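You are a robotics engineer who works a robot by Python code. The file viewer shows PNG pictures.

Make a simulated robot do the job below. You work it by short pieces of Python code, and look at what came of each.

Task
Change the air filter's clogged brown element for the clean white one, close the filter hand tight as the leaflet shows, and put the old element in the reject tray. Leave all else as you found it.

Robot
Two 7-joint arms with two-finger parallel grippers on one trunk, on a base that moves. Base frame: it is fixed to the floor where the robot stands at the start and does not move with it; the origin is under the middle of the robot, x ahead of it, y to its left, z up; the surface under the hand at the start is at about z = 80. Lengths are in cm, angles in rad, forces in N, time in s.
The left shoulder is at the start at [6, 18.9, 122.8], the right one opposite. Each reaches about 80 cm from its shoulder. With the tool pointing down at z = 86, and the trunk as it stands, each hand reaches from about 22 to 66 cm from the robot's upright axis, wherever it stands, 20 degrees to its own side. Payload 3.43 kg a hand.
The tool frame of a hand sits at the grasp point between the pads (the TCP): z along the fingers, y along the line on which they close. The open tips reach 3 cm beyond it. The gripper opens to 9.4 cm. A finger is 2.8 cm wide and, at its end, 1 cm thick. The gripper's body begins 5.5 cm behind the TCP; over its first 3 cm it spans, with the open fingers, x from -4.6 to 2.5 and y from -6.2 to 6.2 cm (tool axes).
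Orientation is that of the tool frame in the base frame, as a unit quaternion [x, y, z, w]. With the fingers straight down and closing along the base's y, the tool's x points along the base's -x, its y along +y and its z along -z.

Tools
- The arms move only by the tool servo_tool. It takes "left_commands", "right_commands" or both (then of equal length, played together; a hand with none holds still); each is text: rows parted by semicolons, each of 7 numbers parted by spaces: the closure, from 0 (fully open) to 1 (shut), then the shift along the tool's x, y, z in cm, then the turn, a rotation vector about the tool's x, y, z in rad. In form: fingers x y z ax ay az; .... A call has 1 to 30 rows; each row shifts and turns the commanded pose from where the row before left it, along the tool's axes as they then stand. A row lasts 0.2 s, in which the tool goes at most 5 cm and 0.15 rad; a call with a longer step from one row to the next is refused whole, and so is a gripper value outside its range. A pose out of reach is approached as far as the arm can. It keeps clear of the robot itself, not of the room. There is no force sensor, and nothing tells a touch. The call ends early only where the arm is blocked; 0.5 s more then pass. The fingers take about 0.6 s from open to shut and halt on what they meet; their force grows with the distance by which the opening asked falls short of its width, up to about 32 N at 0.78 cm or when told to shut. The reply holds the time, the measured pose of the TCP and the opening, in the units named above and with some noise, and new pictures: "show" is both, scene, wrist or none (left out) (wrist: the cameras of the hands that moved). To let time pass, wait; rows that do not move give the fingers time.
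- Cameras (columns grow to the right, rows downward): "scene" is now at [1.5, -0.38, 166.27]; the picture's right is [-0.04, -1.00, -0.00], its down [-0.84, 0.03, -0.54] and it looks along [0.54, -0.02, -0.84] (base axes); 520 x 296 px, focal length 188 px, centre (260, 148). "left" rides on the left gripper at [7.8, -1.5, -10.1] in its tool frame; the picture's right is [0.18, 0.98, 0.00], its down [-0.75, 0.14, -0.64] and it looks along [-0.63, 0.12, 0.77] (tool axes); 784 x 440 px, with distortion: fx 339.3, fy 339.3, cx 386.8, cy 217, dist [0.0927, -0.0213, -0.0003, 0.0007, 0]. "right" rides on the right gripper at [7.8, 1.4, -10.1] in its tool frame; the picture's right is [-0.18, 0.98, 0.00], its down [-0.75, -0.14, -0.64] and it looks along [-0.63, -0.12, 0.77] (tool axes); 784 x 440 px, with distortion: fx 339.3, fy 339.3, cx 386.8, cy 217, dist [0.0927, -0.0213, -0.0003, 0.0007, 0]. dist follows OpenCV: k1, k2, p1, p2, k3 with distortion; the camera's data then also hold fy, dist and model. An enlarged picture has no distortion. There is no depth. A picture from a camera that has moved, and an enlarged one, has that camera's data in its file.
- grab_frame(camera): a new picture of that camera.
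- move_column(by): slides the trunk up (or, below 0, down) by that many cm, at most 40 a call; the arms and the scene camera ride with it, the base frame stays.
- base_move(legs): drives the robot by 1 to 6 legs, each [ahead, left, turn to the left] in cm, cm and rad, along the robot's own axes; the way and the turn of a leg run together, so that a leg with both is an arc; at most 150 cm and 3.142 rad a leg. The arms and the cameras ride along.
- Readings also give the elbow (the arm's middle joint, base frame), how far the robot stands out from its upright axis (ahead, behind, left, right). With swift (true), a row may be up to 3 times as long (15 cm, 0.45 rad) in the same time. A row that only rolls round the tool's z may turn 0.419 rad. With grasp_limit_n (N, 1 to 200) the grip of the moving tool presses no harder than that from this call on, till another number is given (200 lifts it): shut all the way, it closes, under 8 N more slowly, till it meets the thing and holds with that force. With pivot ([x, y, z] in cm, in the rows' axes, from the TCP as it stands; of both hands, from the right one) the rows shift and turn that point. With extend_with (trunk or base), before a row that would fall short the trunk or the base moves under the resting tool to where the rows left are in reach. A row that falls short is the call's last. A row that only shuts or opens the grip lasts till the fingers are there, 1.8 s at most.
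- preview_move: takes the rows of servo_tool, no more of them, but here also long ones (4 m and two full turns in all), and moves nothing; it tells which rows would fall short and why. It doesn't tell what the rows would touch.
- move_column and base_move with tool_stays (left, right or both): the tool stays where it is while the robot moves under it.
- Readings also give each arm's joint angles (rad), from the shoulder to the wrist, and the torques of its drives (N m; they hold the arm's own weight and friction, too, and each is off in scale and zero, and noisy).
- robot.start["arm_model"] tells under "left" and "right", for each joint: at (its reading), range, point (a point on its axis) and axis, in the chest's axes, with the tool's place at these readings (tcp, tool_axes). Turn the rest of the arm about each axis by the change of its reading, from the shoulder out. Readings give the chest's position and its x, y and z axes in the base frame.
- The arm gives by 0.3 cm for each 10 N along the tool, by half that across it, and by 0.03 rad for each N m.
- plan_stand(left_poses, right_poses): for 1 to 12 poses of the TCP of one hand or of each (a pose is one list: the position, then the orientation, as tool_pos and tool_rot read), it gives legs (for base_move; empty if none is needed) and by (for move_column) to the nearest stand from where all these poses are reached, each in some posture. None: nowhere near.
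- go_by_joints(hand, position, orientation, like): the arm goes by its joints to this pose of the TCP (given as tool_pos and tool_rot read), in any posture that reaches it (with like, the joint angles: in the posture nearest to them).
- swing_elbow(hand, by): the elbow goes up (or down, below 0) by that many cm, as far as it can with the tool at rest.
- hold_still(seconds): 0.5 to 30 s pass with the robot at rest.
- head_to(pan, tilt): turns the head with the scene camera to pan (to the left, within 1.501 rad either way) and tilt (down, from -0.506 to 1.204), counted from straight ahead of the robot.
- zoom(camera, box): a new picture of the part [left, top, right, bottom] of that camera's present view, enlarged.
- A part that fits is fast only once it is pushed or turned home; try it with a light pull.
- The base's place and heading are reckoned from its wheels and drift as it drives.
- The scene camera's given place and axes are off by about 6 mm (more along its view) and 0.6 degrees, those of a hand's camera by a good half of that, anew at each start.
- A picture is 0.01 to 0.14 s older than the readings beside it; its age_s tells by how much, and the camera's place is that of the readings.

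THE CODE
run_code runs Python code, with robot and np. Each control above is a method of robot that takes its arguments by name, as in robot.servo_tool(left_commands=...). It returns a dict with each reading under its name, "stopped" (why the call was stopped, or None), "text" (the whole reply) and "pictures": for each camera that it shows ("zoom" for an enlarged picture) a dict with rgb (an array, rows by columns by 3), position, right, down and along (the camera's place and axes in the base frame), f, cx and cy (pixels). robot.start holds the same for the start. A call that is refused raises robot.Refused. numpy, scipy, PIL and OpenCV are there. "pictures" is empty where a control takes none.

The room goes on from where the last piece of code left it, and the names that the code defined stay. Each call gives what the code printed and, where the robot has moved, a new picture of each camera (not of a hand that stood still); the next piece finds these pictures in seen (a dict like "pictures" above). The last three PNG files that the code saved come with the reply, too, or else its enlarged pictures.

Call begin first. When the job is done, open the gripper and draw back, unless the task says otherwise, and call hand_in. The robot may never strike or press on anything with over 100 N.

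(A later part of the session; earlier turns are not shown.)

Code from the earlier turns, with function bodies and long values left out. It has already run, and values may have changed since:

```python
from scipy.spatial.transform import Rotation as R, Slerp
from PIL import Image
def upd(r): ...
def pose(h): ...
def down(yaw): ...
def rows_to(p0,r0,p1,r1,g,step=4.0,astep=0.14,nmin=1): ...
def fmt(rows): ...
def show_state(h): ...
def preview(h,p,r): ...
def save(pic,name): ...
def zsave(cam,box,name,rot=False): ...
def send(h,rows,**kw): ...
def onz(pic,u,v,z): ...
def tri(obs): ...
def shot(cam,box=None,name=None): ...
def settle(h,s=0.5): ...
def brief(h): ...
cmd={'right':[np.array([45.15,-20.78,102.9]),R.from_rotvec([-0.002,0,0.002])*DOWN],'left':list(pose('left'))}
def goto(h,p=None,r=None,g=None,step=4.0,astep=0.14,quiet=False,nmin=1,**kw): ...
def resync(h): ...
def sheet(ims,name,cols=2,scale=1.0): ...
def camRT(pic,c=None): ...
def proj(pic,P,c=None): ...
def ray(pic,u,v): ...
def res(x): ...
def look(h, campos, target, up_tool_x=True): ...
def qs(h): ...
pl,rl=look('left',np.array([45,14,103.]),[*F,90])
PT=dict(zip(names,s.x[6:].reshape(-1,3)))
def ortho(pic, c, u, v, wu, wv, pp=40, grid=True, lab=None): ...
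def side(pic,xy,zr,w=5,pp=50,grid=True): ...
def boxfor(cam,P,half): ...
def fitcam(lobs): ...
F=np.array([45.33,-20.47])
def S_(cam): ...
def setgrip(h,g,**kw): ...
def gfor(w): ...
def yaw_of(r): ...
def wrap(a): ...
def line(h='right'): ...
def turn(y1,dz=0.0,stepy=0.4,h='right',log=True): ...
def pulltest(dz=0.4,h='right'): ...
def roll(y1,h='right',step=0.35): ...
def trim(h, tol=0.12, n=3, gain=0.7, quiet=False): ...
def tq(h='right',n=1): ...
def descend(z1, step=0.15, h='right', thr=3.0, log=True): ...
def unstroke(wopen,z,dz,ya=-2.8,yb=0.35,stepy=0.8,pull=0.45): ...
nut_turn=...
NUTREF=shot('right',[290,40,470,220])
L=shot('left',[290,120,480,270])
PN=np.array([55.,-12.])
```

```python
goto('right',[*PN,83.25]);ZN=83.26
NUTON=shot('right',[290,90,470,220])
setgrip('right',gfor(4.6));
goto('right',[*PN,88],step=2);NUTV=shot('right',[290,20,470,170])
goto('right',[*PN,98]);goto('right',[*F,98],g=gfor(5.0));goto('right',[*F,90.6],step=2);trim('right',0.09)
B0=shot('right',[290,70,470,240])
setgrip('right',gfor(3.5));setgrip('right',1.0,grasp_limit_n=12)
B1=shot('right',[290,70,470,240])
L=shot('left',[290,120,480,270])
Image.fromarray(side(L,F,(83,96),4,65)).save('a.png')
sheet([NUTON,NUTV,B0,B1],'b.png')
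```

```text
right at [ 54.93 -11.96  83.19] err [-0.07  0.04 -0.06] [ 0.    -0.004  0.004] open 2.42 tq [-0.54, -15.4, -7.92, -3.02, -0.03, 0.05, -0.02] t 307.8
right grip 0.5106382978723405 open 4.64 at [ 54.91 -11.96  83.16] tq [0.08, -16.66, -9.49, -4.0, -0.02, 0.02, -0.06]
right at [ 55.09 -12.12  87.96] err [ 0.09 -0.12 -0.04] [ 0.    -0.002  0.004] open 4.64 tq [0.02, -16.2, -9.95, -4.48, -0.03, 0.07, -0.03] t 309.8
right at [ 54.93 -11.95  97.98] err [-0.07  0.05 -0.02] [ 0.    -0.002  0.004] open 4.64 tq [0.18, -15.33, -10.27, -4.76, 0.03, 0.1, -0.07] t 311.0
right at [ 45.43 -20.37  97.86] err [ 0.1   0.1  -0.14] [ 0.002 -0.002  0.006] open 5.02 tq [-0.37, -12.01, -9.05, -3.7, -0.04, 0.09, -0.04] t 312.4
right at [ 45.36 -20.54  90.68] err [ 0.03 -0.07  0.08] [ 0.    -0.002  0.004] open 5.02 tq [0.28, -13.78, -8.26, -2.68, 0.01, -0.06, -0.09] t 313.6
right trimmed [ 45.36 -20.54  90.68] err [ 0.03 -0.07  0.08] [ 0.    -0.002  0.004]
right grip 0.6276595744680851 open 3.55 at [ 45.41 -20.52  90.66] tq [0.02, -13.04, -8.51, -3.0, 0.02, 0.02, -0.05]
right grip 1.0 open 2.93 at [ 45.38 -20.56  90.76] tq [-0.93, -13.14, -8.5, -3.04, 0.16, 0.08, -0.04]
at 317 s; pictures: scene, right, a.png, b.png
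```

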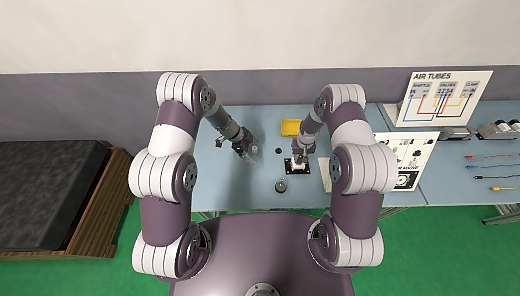

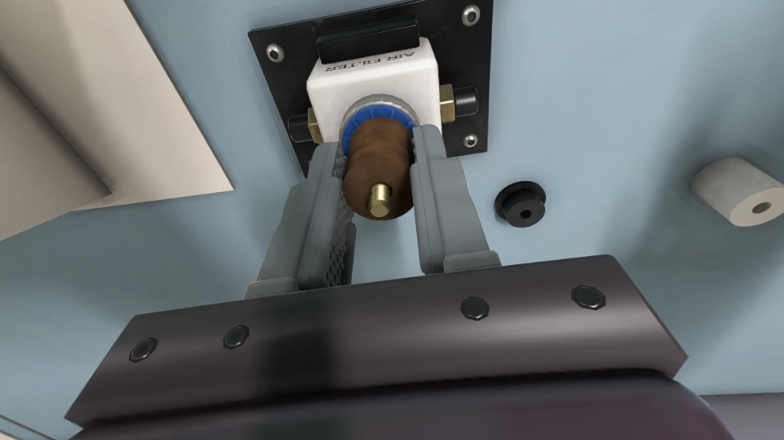

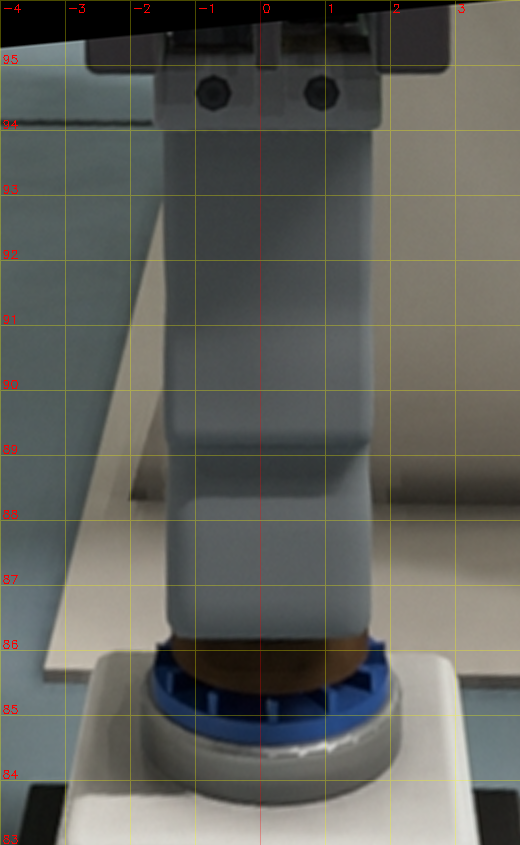

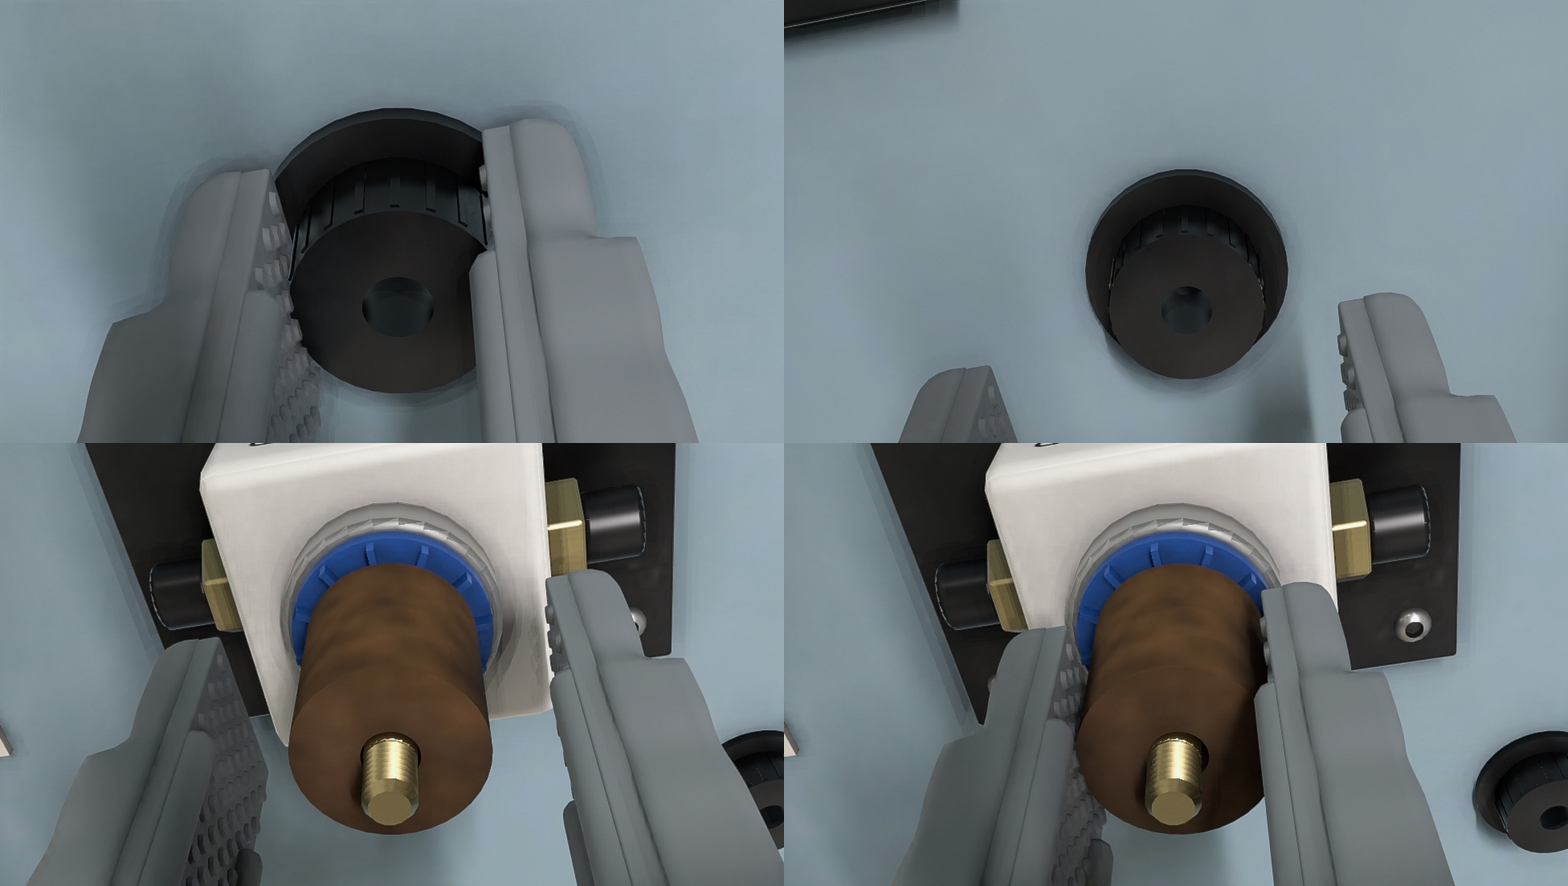

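```python
for z in [91.2,92,93,94,95,96,97]:
    goto('right',[*F,z],step=0.5,quiet=True);line()
B2=shot('right',[290,20,470,240])
L=shot('left',[290,120,480,270])
sheet([side(L,F,(83,96),4,65),B2],'a.png')
```

```text
cmd 0.000 meas 0.004 lag -0.004 dp [-0.01  0.    0.01] z 91.21 open 2.93 tq [-1.19, -13.35, -8.75, -2.9, 0.11, 0.18, -0.05]
cmd 0.000 meas 0.004 lag -0.004 dp [-0.02 -0.09 -0.03] z 91.97 open 2.93 tq [-2.23, -12.98, -8.91, -3.06, 0.37, 0.3, -0.04]
cmd 0.000 meas 0.004 lag -0.004 dp [ 0.08 -0.02 -0.02] z 92.98 open 2.93 tq [-2.12, -14.02, -9.43, -3.39, 0.37, 0.09, -0.04]
cmd 0.000 meas 0.004 lag -0.004 dp [ 0.09 -0.05  0.03] z 94.03 open 2.93 tq [-1.8, -13.44, -9.29, -3.32, 0.45, 0.09, -0.05]
cmd 0.000 meas 0.002 lag -0.002 dp [ 0.02 -0.04  0.07] z 95.07 open 2.93 tq [-1.47, -13.3, -9.38, -3.52, 0.48, 0.12, -0.11]
cmd 0.000 meas 0.006 lag -0.006 dp [-0.16  0.02  0.  ] z 96.00 open 2.93 tq [0.49, -12.24, -9.18, -3.67, 0.09, 0.09, -0.1]
cmd 0.000 meas 0.006 lag -0.006 dp [-0.01 -0.06 -0.06] z 96.94 open 2.93 tq [0.4, -12.62, -8.79, -3.37, 0.07, 0.19, -0.11]
at 324 s; pictures: scene, right, a.png
```

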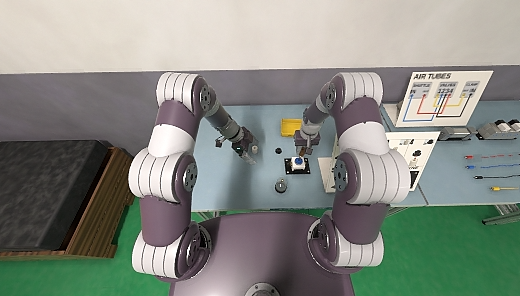

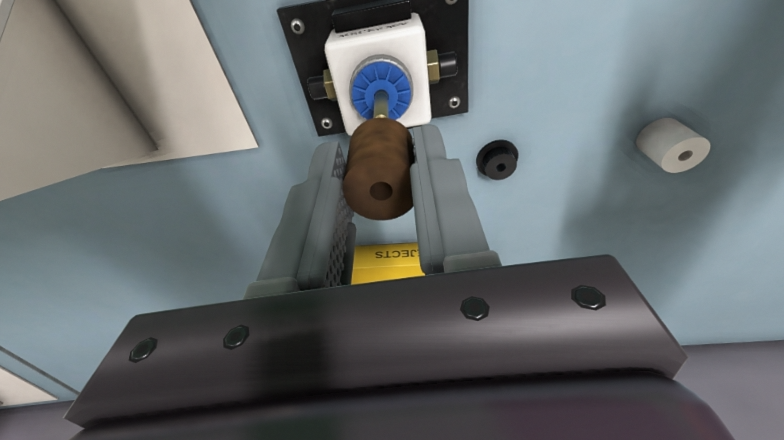

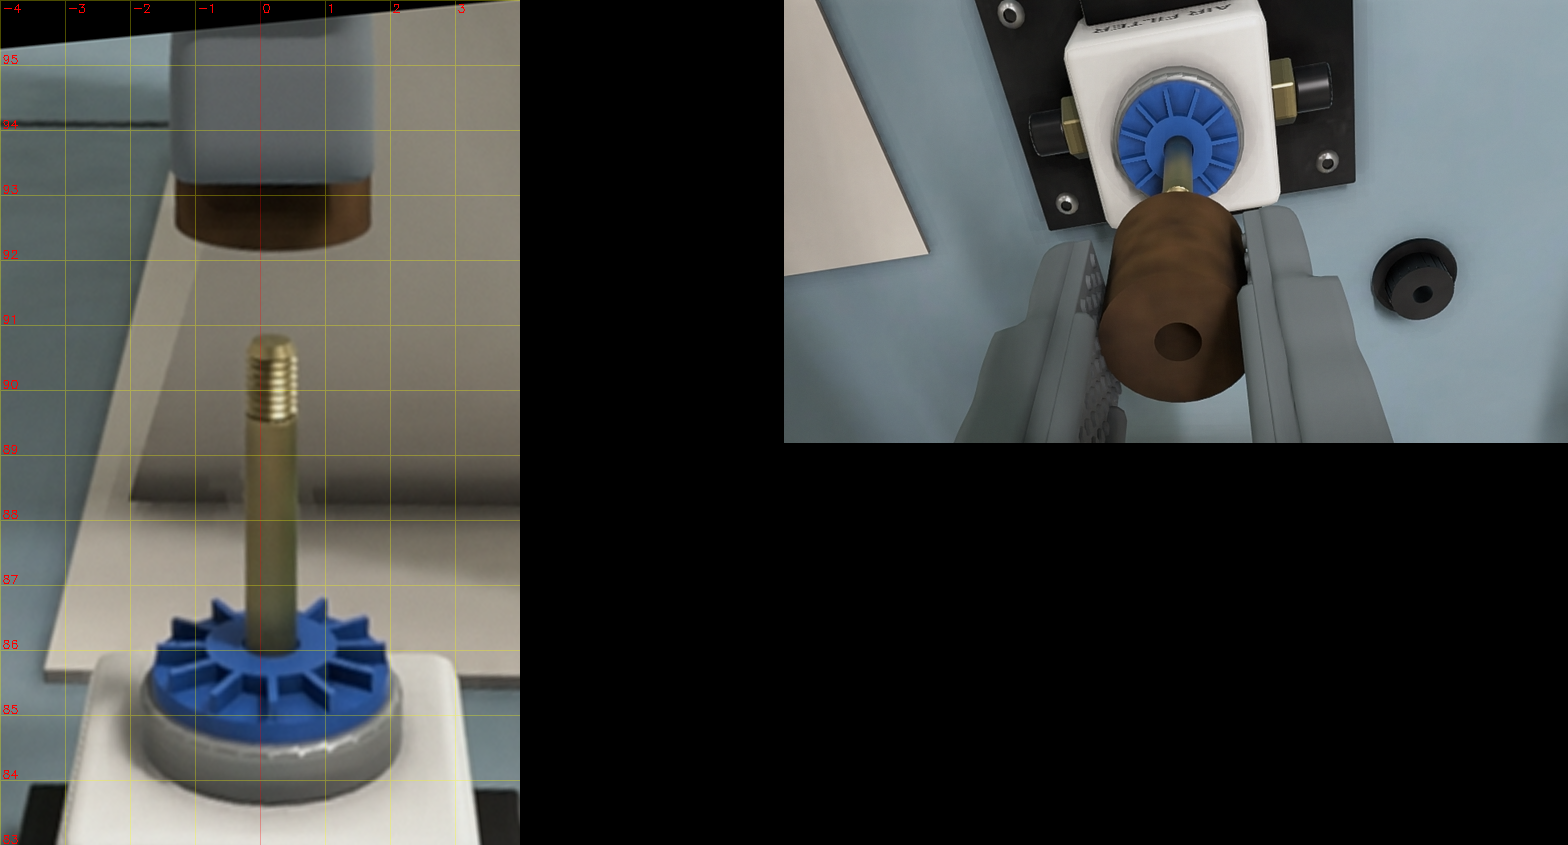

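```python
print('white',onz(S_('right'),685,156,83.2),'nut',onz(S_('right'),501.5,167,81.4))
goto('left',pl+[-2,17,3],rl);qs('left')
PE=np.array([45.,-4.])
goto('right',[*F,99]);goto('right',[*PE,99]);goto('right',[*PE,85.3]);trim('right')
print(descend(83.6,0.15,thr=1.6))
```

```text
white [55.57710759  0.98073814 83.2       ] nut [ 55.07456203 -11.81751691  81.4       ]
left at [ 43.07  18.94 101.17] err [ 0.08 -0.18  0.04] [ 0.001 -0.001 -0.001] open 9.39 tq [-0.02, -15.08, -7.25, -1.75, 0.12, 0.38, 0.02] t 325.8
left q [0.264, 0.642, 0.298, 1.745, 0.703, 0.796, -2.539]
right at [ 45.32 -20.37  99.13] err [-0.01  0.1   0.13] [-0.004  0.002  0.006] open 2.93 tq [-0.54, -12.27, -9.12, -3.58, -0.04, 0.1, -0.02] t 327.0
right at [44.85 -4.08 98.93] err [-0.15 -0.08 -0.07] [-0.008  0.004  0.006] open 2.93 tq [0.29, -13.33, -9.22, -3.81, 0.09, -0.05, -0.09] t 328.6
right at [44.97 -3.84 85.34] err [-0.03  0.16  0.04] [ 0.    -0.002  0.004] open 2.93 tq [-0.49, -14.89, -8.35, -2.75, 0.01, -0.04, 0.0] t 329.9
right trimmed [45.   -4.04 85.26] err [ 0.   -0.04 -0.04] [0.002 0.    0.004]
cmd z 85.15 z 85.14 dxy [-0.01 -0.01] sum -23.2 [ -0.58 -14.96  -8.23  -2.78  -0.01  -0.03  -0.05]
cmd z 85.00 z 85.02 dxy [0.03 0.01] sum -22.5 [ -0.2  -14.24  -8.28  -3.04  -0.05   0.02  -0.03]
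cmd z 84.85 z 84.93 dxy [0.12 0.12] sum -23.2 [  0.14 -14.59  -8.65  -2.96   0.1    0.01  -0.07]
cmd z 84.70 z 84.72 dxy [ 0.   -0.07] sum -22.8 [ -0.49 -14.18  -8.61  -3.16  -0.06   0.07  -0.04]
cmd z 84.55 z 84.63 dxy [0.06 0.03] sum -22.6 [  0.26 -14.03  -8.56  -3.01  -0.03   0.1   -0.03]
cmd z 84.40 z 84.32 dxy [0.07 0.14] sum -22.6 [ -0.34 -14.33  -8.28  -2.76  -0.01  -0.04  -0.06]
cmd z 84.25 z 84.33 dxy [-0.02 -0.04] sum -22.4 [  0.12 -13.93  -8.47  -3.21   0.04   0.09  -0.06]
cmd z 84.10 z 84.34 dxy [0.05 0.02] sum -22.6 [  0.35 -14.56  -8.    -2.93  -0.08  -0.07  -0.01]
cmd z 83.95 z 84.34 dxy [0.05 0.01] sum -19.2 [  0.5  -12.15  -7.1   -2.53   0.05  -0.05  -0.1 ]
True
at 340 s; pictures: scene, right, left
```

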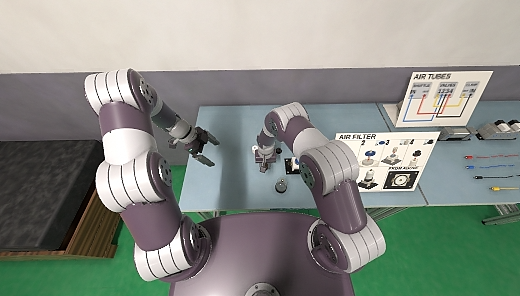

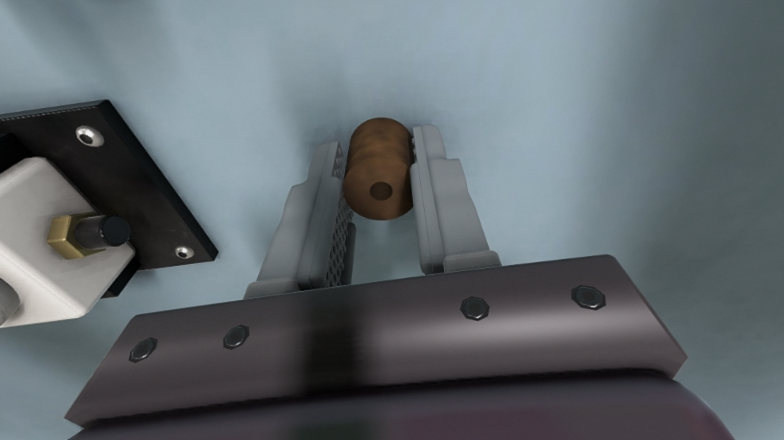

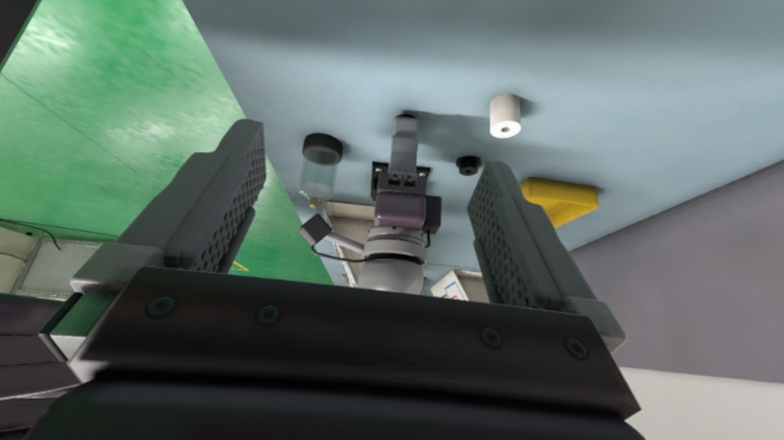

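```python
goto('right',[*PE,84.28]);ZE=84.34
B3=shot('right',[290,90,470,240])
setgrip('right',gfor(5.2))
goto('right',[*PE,92],step=2)
PW=np.array([55.5,0.8])
goto('right',[*PW,92]);goto('right',[*PW,88]);trim('right')
W0=shot('right',[290,40,470,190])
sheet([B3,W0],'a.png')
```

```text
right at [44.92 -3.88 84.41] err [-0.08  0.12  0.13] [-0.002  0.     0.006] open 2.93 tq [0.53, -14.18, -8.48, -2.98, 0.05, 0.06, -0.06] t 341.7
right grip 0.44680851063829785 open 5.23 at [44.92 -3.9  84.42] tq [-0.08, -14.62, -8.37, -2.79, 0.01, 0.01, -0.06]
right at [45.08 -3.99 91.94] err [ 0.08  0.01 -0.06] [-0.002  0.     0.006] open 5.23 tq [-0.09, -14.01, -9.29, -3.36, 0.02, 0.08, -0.02] t 343.8
right at [55.56  1.13 91.94] err [ 0.06  0.33 -0.06] [-0.006  0.004  0.004] open 5.23 tq [-0.25, -17.3, -10.08, -4.51, -0.01, 0.06, -0.02] t 344.9
right at [55.52  0.98 87.98] err [ 0.02  0.18 -0.02] [-0.004  0.004  0.006] open 5.23 tq [-0.32, -17.68, -10.08, -4.67, 0.01, 0.02, -0.03] t 345.6
right trimmed [55.3   0.86 88.08] err [-0.2   0.06  0.08] [ 0.002  0.004 -0.002]
at 349 s; pictures: scene, right, a.png
```

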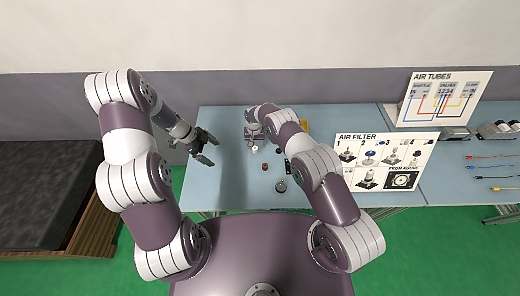

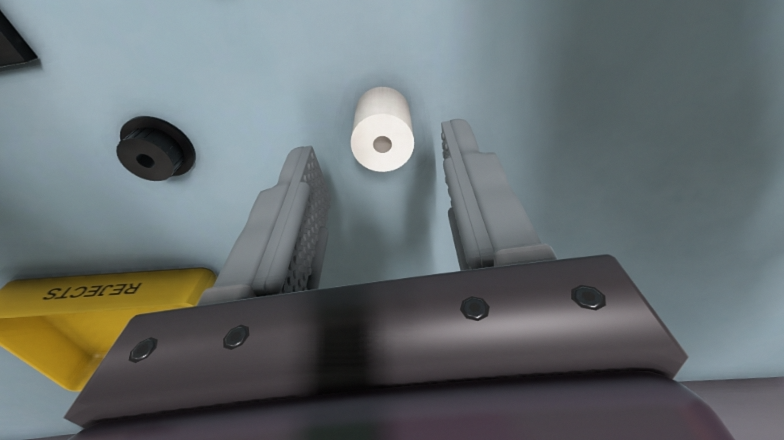

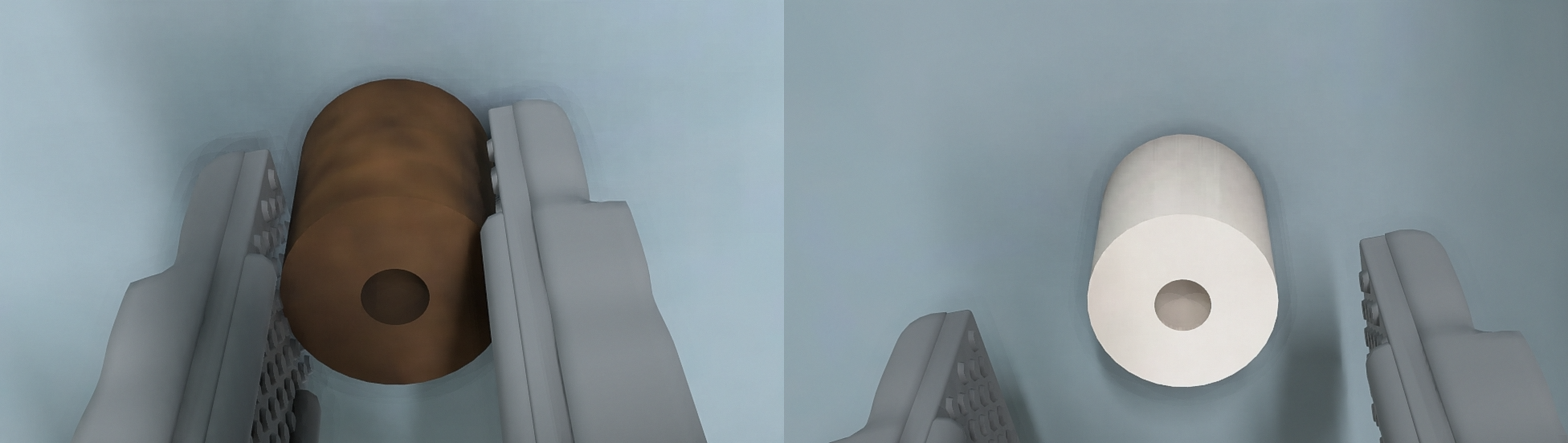

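```python
def intool(pic,P):
    return R.from_quat(pic['tq']).inv().apply(np.array(P)-pic['tp'])
b=onz(B3,395,296.5,83.2);print('brown',b,intool(B3,b), 'dia',np.linalg.norm(onz(B3,361,296.5,83.2)-onz(B3,429.5,296.5,83.2)))
w=onz(W0,399,305,83.2);print('white',w,'dia',np.linalg.norm(onz(W0,304,300,83.2)-onz(W0,494.5,300,83.2)),np.linalg.norm(onz(W0,370.5,305,83.2)-onz(W0,427.5,305,83.2)))
PW=w[:2].copy()
goto('right',[*PW,84.3],step=1.5);trim('right',0.08)
W1=shot('right',[290,90,470,240])
w=onz(W1,395,296.5,83.2)
sheet([B3,W1],'a.png')
```

```text
brown [44.94660745 -3.87099476 83.2       ] [-0.02666826  0.0112654   1.20997973] dia 0.9075964428000638
white [55.48199849  0.92849091 83.2       ] dia 3.0085245848548556 0.9032706482805646
right at [55.21  1.03 84.35] err [-0.27  0.1   0.05] [ 0.002  0.006 -0.002] open 5.23 tq [0.34, -18.28, -10.07, -4.57, 0.05, -0.06, -0.08] t 349.7
right trimmed [55.62  0.79 84.23] err [ 0.14 -0.14 -0.07] [ 0.    -0.004 -0.002]
at 353 s; pictures: scene, right, a.png
```

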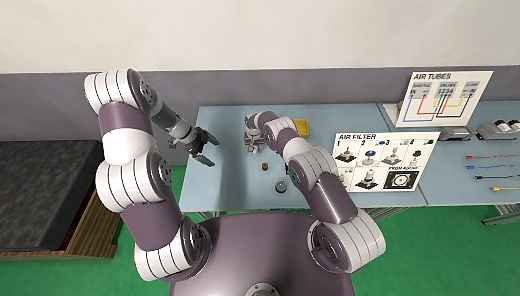

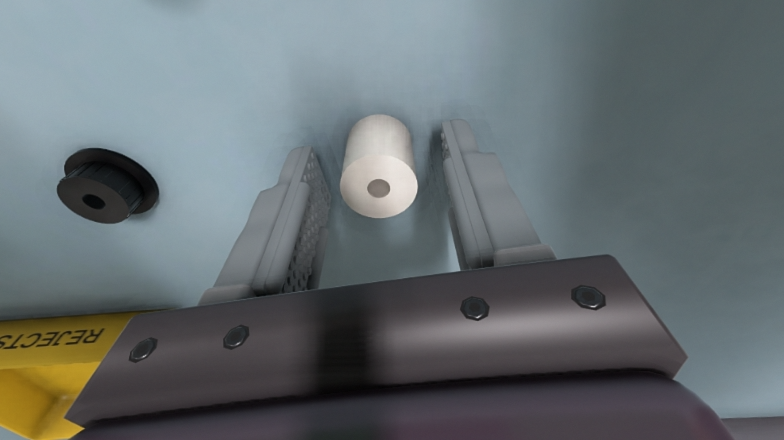

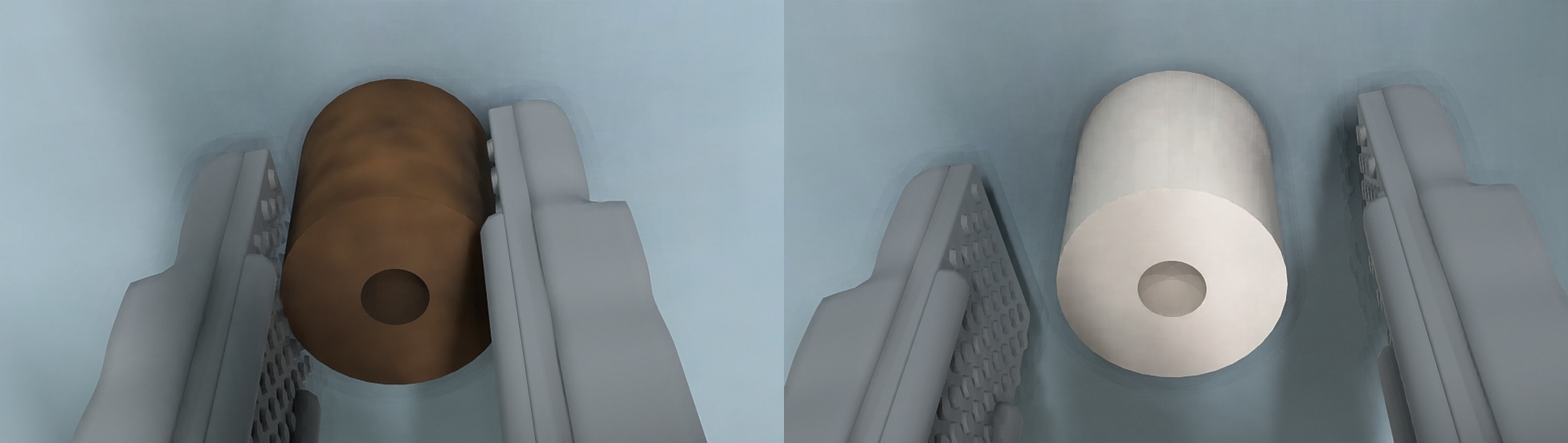

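```python
goto('right',cmd['right'][0]+[-0.1,0,0.05])
setgrip('right',gfor(3.5));setgrip('right',1.0,grasp_limit_n=12)
W2=shot('right',[290,90,470,240])
goto('right',[*PW,88],step=1.5);goto('right',[*PW,98]);goto('right',[*F,98])
goto('left',pl,rl)
goto('right',[*F,96.2],step=1);trim('right',0.08)
W3=shot('right',[290,90,470,240])
L=shot('left',[330,180,440,250])
sheet([W2,W3],'b.png')
Image.fromarray(side(L,F,(88,94),3,110)).save('a.png')
```

```text
right at [55.38  0.7  84.5 ] err [-0.   -0.23  0.15] [ 0.002 -0.004 -0.002] open 5.23 tq [-0.22, -17.9, -9.77, -4.4, 0.02, -0.05, -0.05] t 353.6
right grip 0.6276595744680851 open 3.72 at [55.43  0.88 84.35] tq [0.0, -17.34, -9.8, -4.6, 0.01, -0.01, -0.06]
right grip 1.0 open 2.94 at [55.32  0.8  84.41] tq [0.13, -17.3, -9.72, -4.48, -0.14, 0.03, 0.02]
right at [55.53  1.02 88.08] err [0.05 0.09 0.08] [ 0.004 -0.004 -0.004] open 2.94 tq [-0.03, -17.85, -10.01, -4.45, -0.04, 0.01, -0.01] t 358.8
right at [55.19  1.18 98.07] err [-0.29  0.25  0.07] [ 0.004 -0.002 -0.004] open 2.94 tq [-0.14, -17.38, -10.35, -4.74, -0.02, 0.02, -0.01] t 360.0
right at [ 45.03 -20.5   97.85] err [-0.3  -0.03 -0.15] [ 0.004 -0.006 -0.002] open 2.94 tq [-0.31, -11.9, -8.99, -3.64, -0.06, 0.07, -0.01] t 361.8
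left at [44.8   1.65 98.13] err [-0.19 -0.47 -0.  ] [ 0.009 -0.    -0.001] open 9.39 tq [0.81, -15.78, -7.1, -1.98, 0.21, 0.45, -0.01] t 363.3
right at [ 45.23 -20.53  96.11] err [-0.1  -0.06 -0.09] [ 0.006 -0.008 -0.002] open 2.94 tq [-0.44, -12.92, -9.18, -2.91, 0.07, 0.07, -0.01] t 364.8
right trimmed [ 45.31 -20.48  96.12] err [-0.02 -0.01 -0.08] [0. 0. 0.]
at 366 s; pictures: scene, right, left, b.png, a.png
```

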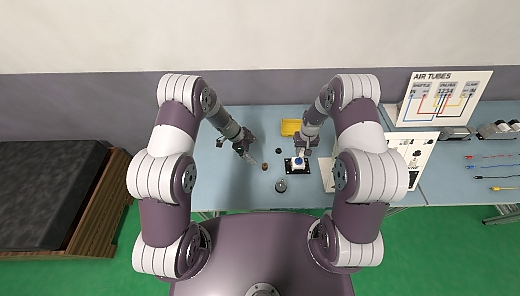

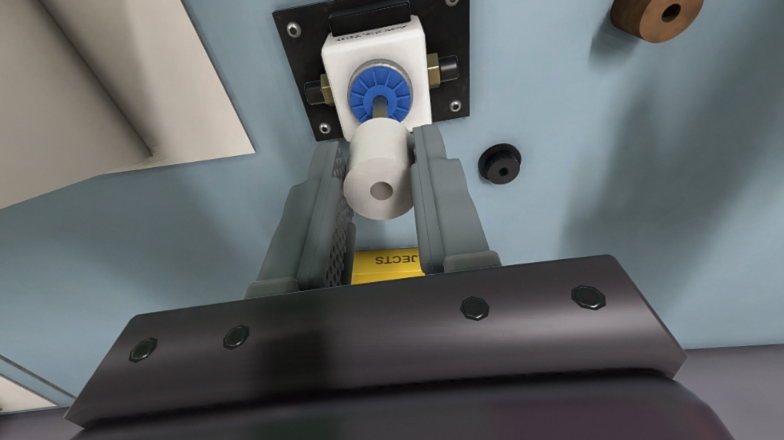

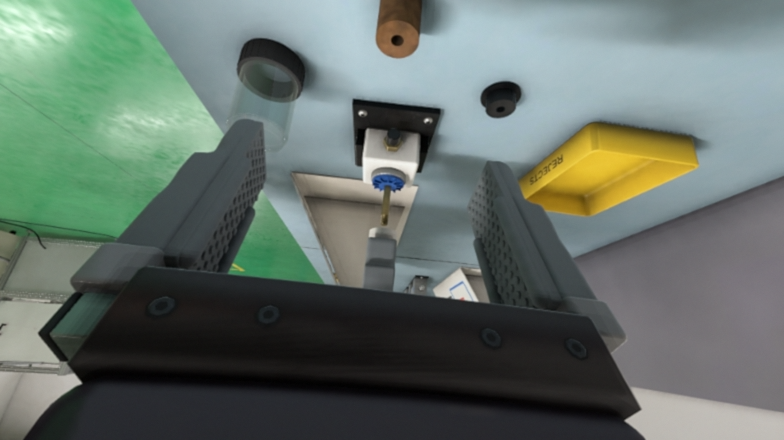

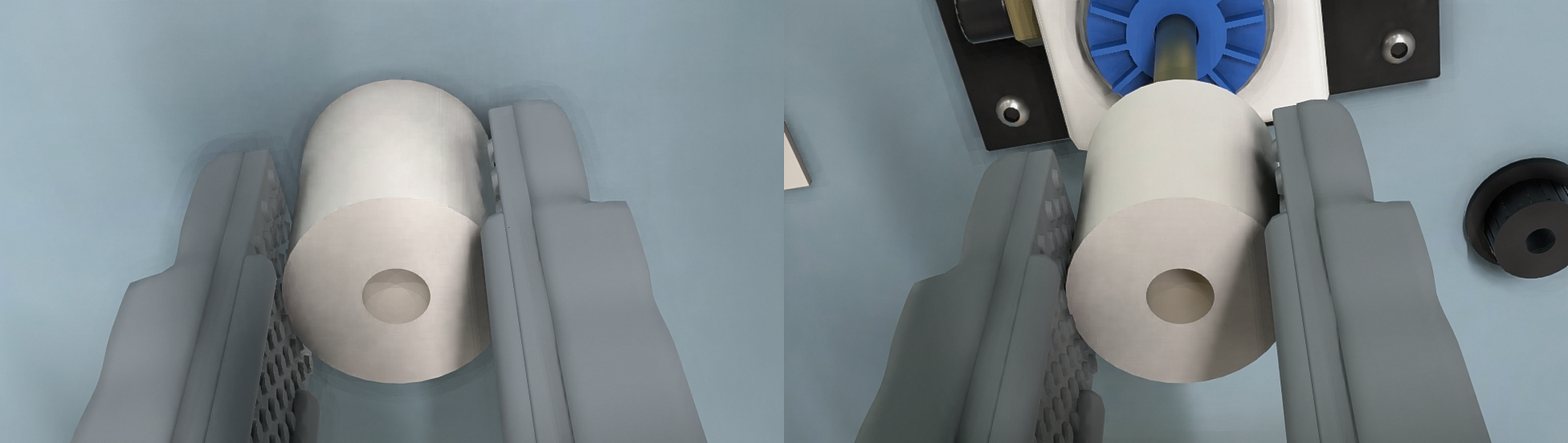

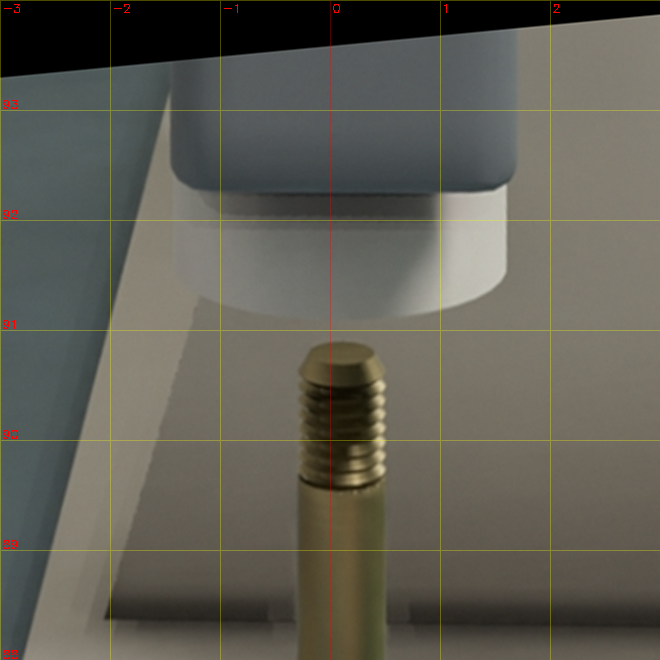

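```python
print(onz(W3,615,49,PT['C'][2])-PT['C'],onz(W3,226,112,PT['D'][2])-PT['D'])
goto('right',cmd['right'][0]+[0,-0.06,0])
hit=descend(94.4,0.2,thr=2.2)
L=shot('left',[330,180,440,250]);W4=shot('right',[290,90,470,240])
sheet([side(L,F,(88,94),3,90),W4],'a.png');print(hit)
```

```text
[0.1019204  0.02484002 0.        ] [ 0.05834722 -0.0587106   0.        ]
right at [ 45.35 -20.56  96.17] err [ 0.02 -0.03 -0.03] [0.004 0.002 0.   ] open 2.94 tq [-0.55, -12.11, -9.12, -3.71, 0.06, 0.09, -0.01] t 367.3
cmd z 96.00 z 96.03 dxy [ 0.05 -0.1 ] sum -21.5 [  0.06 -12.46  -8.99  -3.51   0.02   0.05  -0.01]
cmd z 95.80 z 95.82 dxy [0.11 0.02] sum -21.4 [  0.27 -12.77  -8.65  -3.33   0.07  -0.04  -0.1 ]
cmd z 95.60 z 95.54 dxy [0.02 0.05] sum -21.9 [ -0.26 -13.09  -8.76  -3.21  -0.06   0.02  -0.02]
cmd z 95.40 z 95.41 dxy [-0.04 -0.03] sum -21.8 [  0.41 -12.64  -9.15  -3.55   0.07   0.09  -0.09]
cmd z 95.20 z 95.07 dxy [-0.02 -0.06] sum -21.8 [  0.4  -12.62  -9.15  -3.63   0.08   0.08  -0.09]
cmd z 95.00 z 94.94 dxy [-0.07 -0.01] sum -21.6 [  0.4  -13.15  -8.45  -2.92   0.09  -0.09  -0.1 ]
cmd z 94.80 z 94.79 dxy [-0.06 -0.11] sum -21.3 [  0.35 -12.36  -8.9   -3.5    0.1    0.09  -0.1 ]
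cmd z 94.60 z 94.56 dxy [ 0.07 -0.01] sum -21.4 [  0.35 -12.51  -8.91  -3.21   0.06   0.08  -0.05]
cmd z 94.40 z 94.46 dxy [ 0.06 -0.09] sum -21.8 [  0.12 -13.02  -8.75  -3.01   0.04   0.1   -0.06]
False
at 374 s; pictures: scene, right, a.png
```

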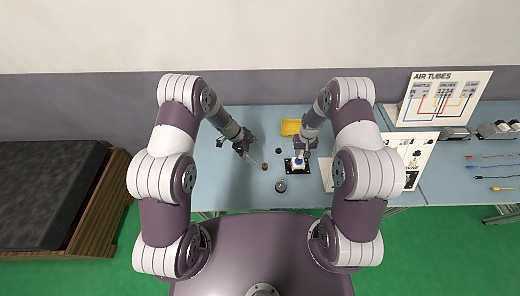

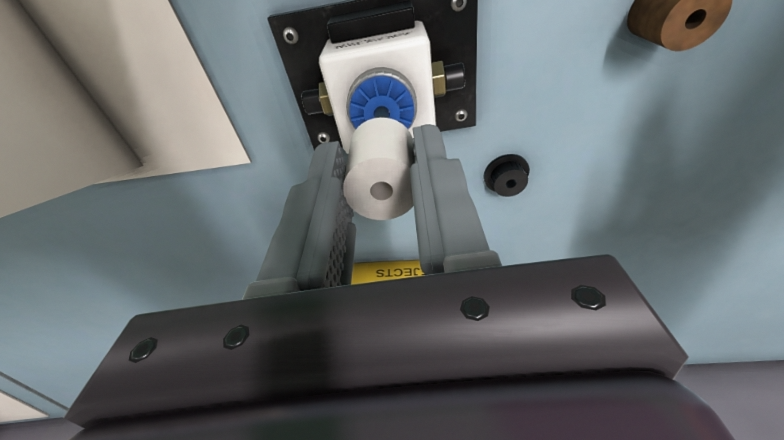

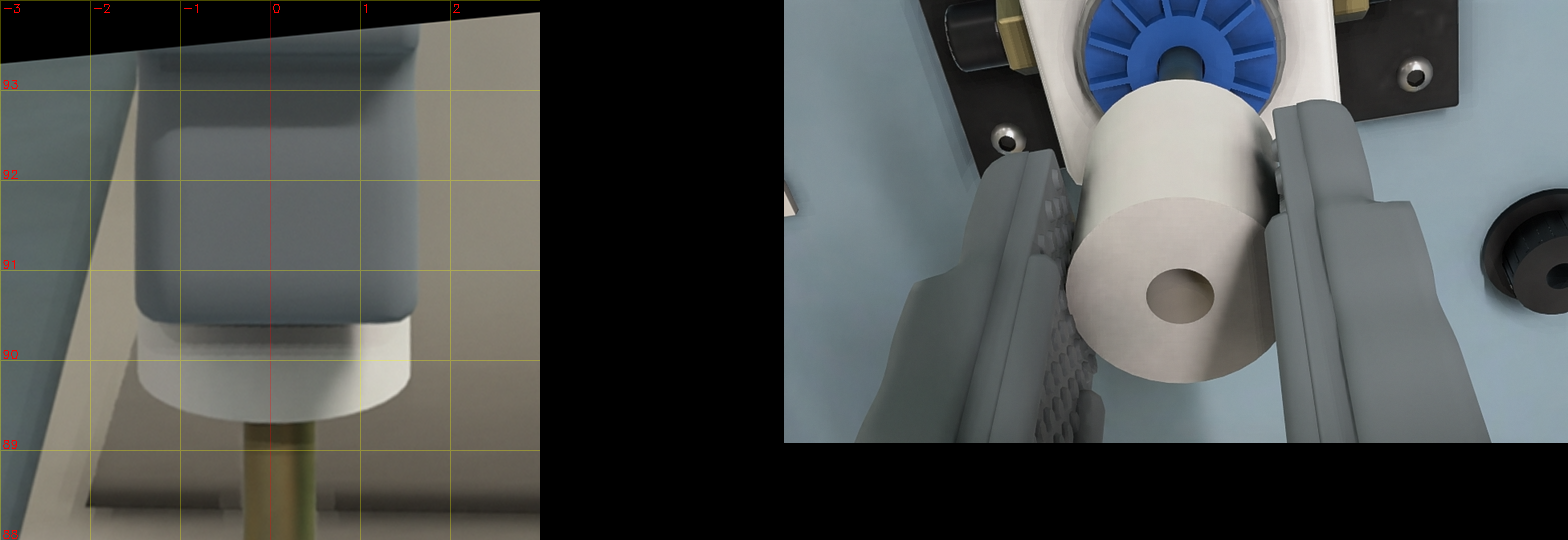

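```python
hit=descend(91.2,0.4,thr=3)
if not hit: hit=descend(90.2,0.12,thr=2.0)
print(hit)
W5=shot('right',[290,70,470,240]);L=shot('left',[290,120,480,270])
sheet([side(L,F,(83,93),4,60),W5],'a.png')
```

```text
cmd z 94.00 z 93.94 dxy [-0.06 -0.  ] sum -22.0 [  0.46 -12.81  -9.22  -3.4    0.08  -0.02  -0.07]
cmd z 93.60 z 93.59 dxy [-0.1  -0.03] sum -21.5 [ -0.14 -13.22  -8.26  -2.72   0.02  -0.04  -0.01]
cmd z 93.20 z 93.18 dxy [ 0.03 -0.01] sum -21.8 [  0.46 -12.94  -8.82  -3.11   0.06   0.09  -0.1 ]
cmd z 92.80 z 92.77 dxy [-0.07  0.01] sum -22.0 [ -0.32 -13.38  -8.57  -2.96  -0.07  -0.02  -0.01]
cmd z 92.40 z 92.24 dxy [-0.07  0.07] sum -21.2 [ -0.51 -12.83  -8.36  -2.61   0.17   0.13  -0.09]
cmd z 92.00 z 91.92 dxy [-0.15 -0.03] sum -20.5 [ -0.85 -12.33  -8.19  -2.98   0.11   0.08   0.  ]
cmd z 91.60 z 91.67 dxy [-0.08 -0.02] sum -20.6 [ -0.76 -12.67  -7.92  -2.43   0.26   0.12  -0.11]
cmd z 91.20 z 91.05 dxy [-0.09 -0.05] sum -21.4 [ -0.8  -13.12  -8.26  -2.79   0.31   0.07  -0.08]
cmd z 91.08 z 91.10 dxy [-0.09  0.12] sum -21.0 [ -0.95 -12.74  -8.21  -2.83   0.29   0.05  -0.08]
cmd z 90.96 z 91.11 dxy [ 0.05 -0.01] sum -20.8 [ -0.9  -12.62  -8.16  -2.89   0.31   0.    -0.1 ]
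cmd z 90.84 z 90.80 dxy [-0.05  0.04] sum -21.8 [  0.   -13.43  -8.4   -2.81   0.09  -0.05  -0.11]
cmd z 90.72 z 90.72 dxy [-0.05 -0.04] sum -22.1 [ -0.38 -13.38  -8.67  -2.95   0.09  -0.03  -0.06]
cmd z 90.60 z 90.71 dxy [-0.05 -0.04] sum -19.9 [  0.68 -12.11  -7.83  -3.28   0.04  -0.21  -0.07]
cmd z 90.48 z 90.71 dxy [-0.06 -0.04] sum -18.0 [ -0.11 -11.15  -6.86  -2.43  -0.09  -0.41  -0.03]
True
at 383 s; pictures: scene, right, a.png
```

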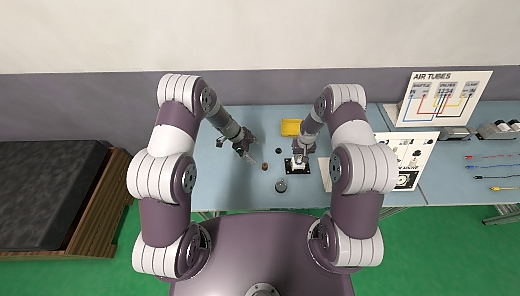

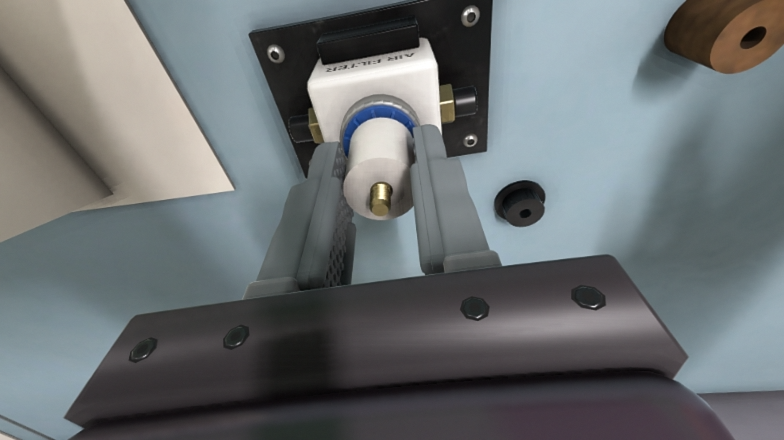

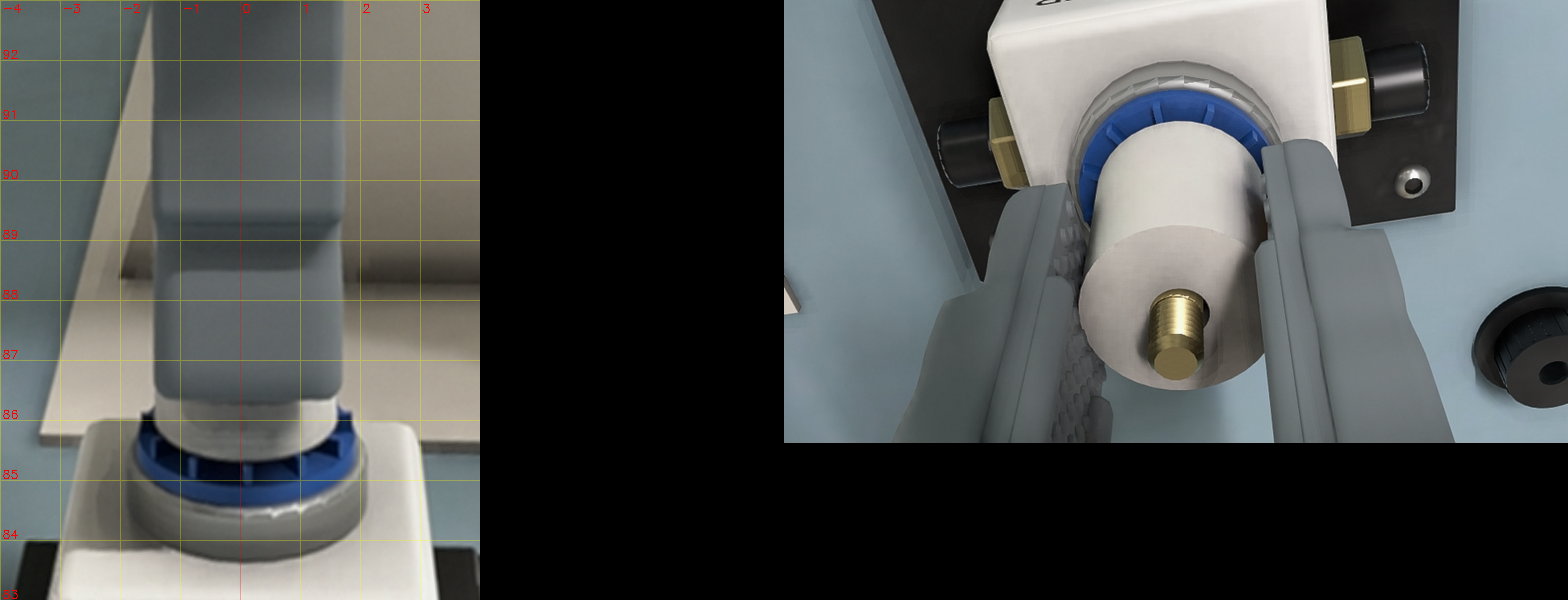

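```python
goto('right',cmd['right'][0]+[0,0,0.15]);setgrip('right',gfor(4.8))
goto('right',[*F,98],step=2)
L=shot('left',[290,120,480,270])
n0=onz(NUTV,403,310,81.4);print(n0,onz(NUTON,398,306.5,81.4))
PN=n0[:2].copy()
goto('right',[*PN,98]);goto('right',[*PN,86]);goto('right',[*PN,83.25],step=1.5);trim('right',0.08)
N1=shot('right',[290,90,470,220])
Image.fromarray(side(L,F,(83,93),4,60)).save('a.png');sheet([NUTON,N1],'b.png')
```

```text
right at [ 45.28 -20.57  90.71] err [-0.05 -0.04  0.08] [0.    0.002 0.002] open 2.94 tq [0.06, -12.77, -7.98, -2.79, -0.06, -0.27, -0.04] t 383.3
right grip 0.4893617021276596 open 4.84 at [ 45.31 -20.51  90.58] tq [-0.02, -13.18, -8.5, -3.0, -0.01, 0.06, -0.05]
right at [ 45.27 -20.54  98.14] err [-0.06 -0.07  0.14] [0.    0.    0.002] open 4.84 tq [-0.2, -11.88, -9.01, -3.71, 0.01, 0.08, -0.02] t 385.4
[ 55.16487019 -12.0001765   81.4       ] [ 55.04764455 -11.86029632  81.4       ]
right at [ 55.49 -12.13  97.9 ] err [ 0.33 -0.13 -0.1 ] [0.    0.004 0.002] open 4.84 tq [0.25, -16.22, -10.08, -4.42, 0.06, 0.0, -0.07] t 387.1
right at [ 55.28 -11.96  86.06] err [0.12 0.04 0.06] [0.002 0.006 0.002] open 4.84 tq [-0.31, -17.09, -9.41, -3.85, 0.01, -0.01, -0.03] t 388.2
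right at [ 55.1  -12.03  83.15] err [-0.06 -0.03 -0.1 ] [0.002 0.004 0.002] open 4.84 tq [0.16, -16.25, -9.69, -4.41, 0.02, 0.1, -0.07] t 389.1
right trimmed [ 55.24 -11.96  83.28] err [0.08 0.04 0.03] [0.    0.004 0.002]
at 390 s; pictures: scene, right, a.png, b.png
```

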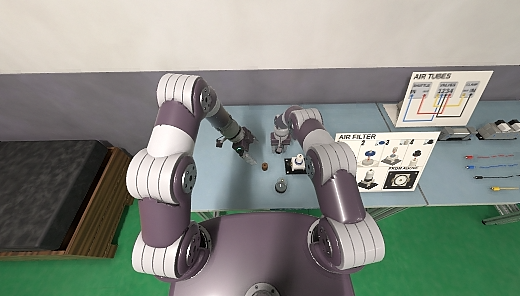

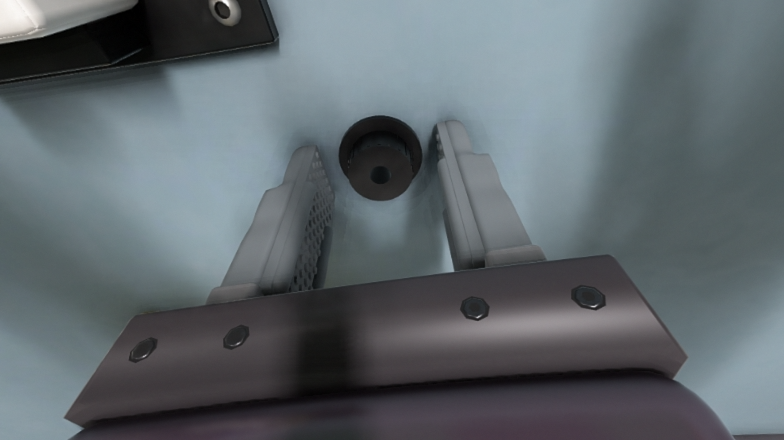

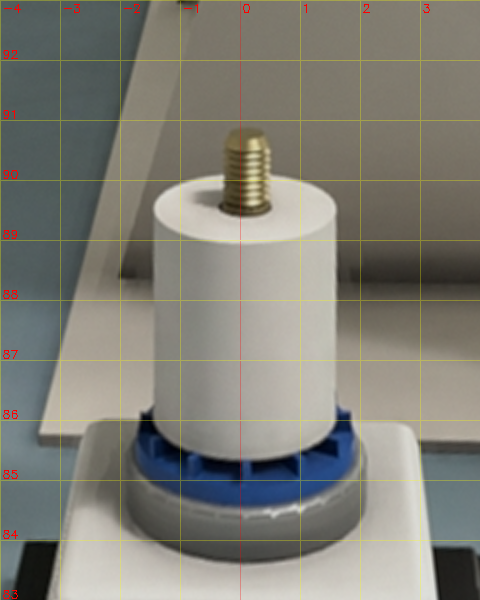

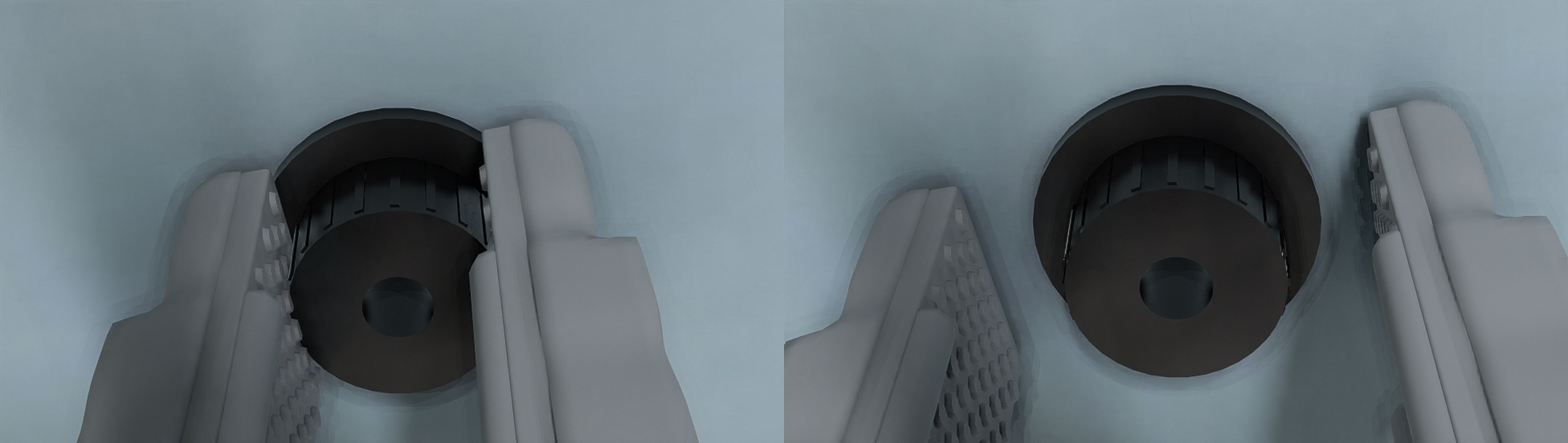

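```python
n1=onz(N1,392.5,288,81.4);print(n1,intool(N1,n1),intool(NUTON,onz(NUTON,398,306.5,81.4)))
d=n1-N1['tp'];print(d)
goto('right',cmd['right'][0]+[d[0],0,0]);upd(robot.hold_still(seconds=0.5))
N2=shot('right',[290,90,470,220])
sheet([NUTON,N2],'b.png')
```

```text
[ 55.003073   -11.92270796  81.4       ] [0.22933009 0.0377583  1.88093251] [-0.11088153  0.09924662  1.79045705]
[-0.236927    0.03729204 -1.88      ]
right at [ 55.09 -11.99  83.17] err [ 0.16  0.01 -0.08] [0.    0.004 0.002] open 4.84 tq [-0.12, -16.98, -9.35, -3.97, 0.02, 0.01, -0.03] t 390.4
at 391 s; pictures: scene, b.png
```

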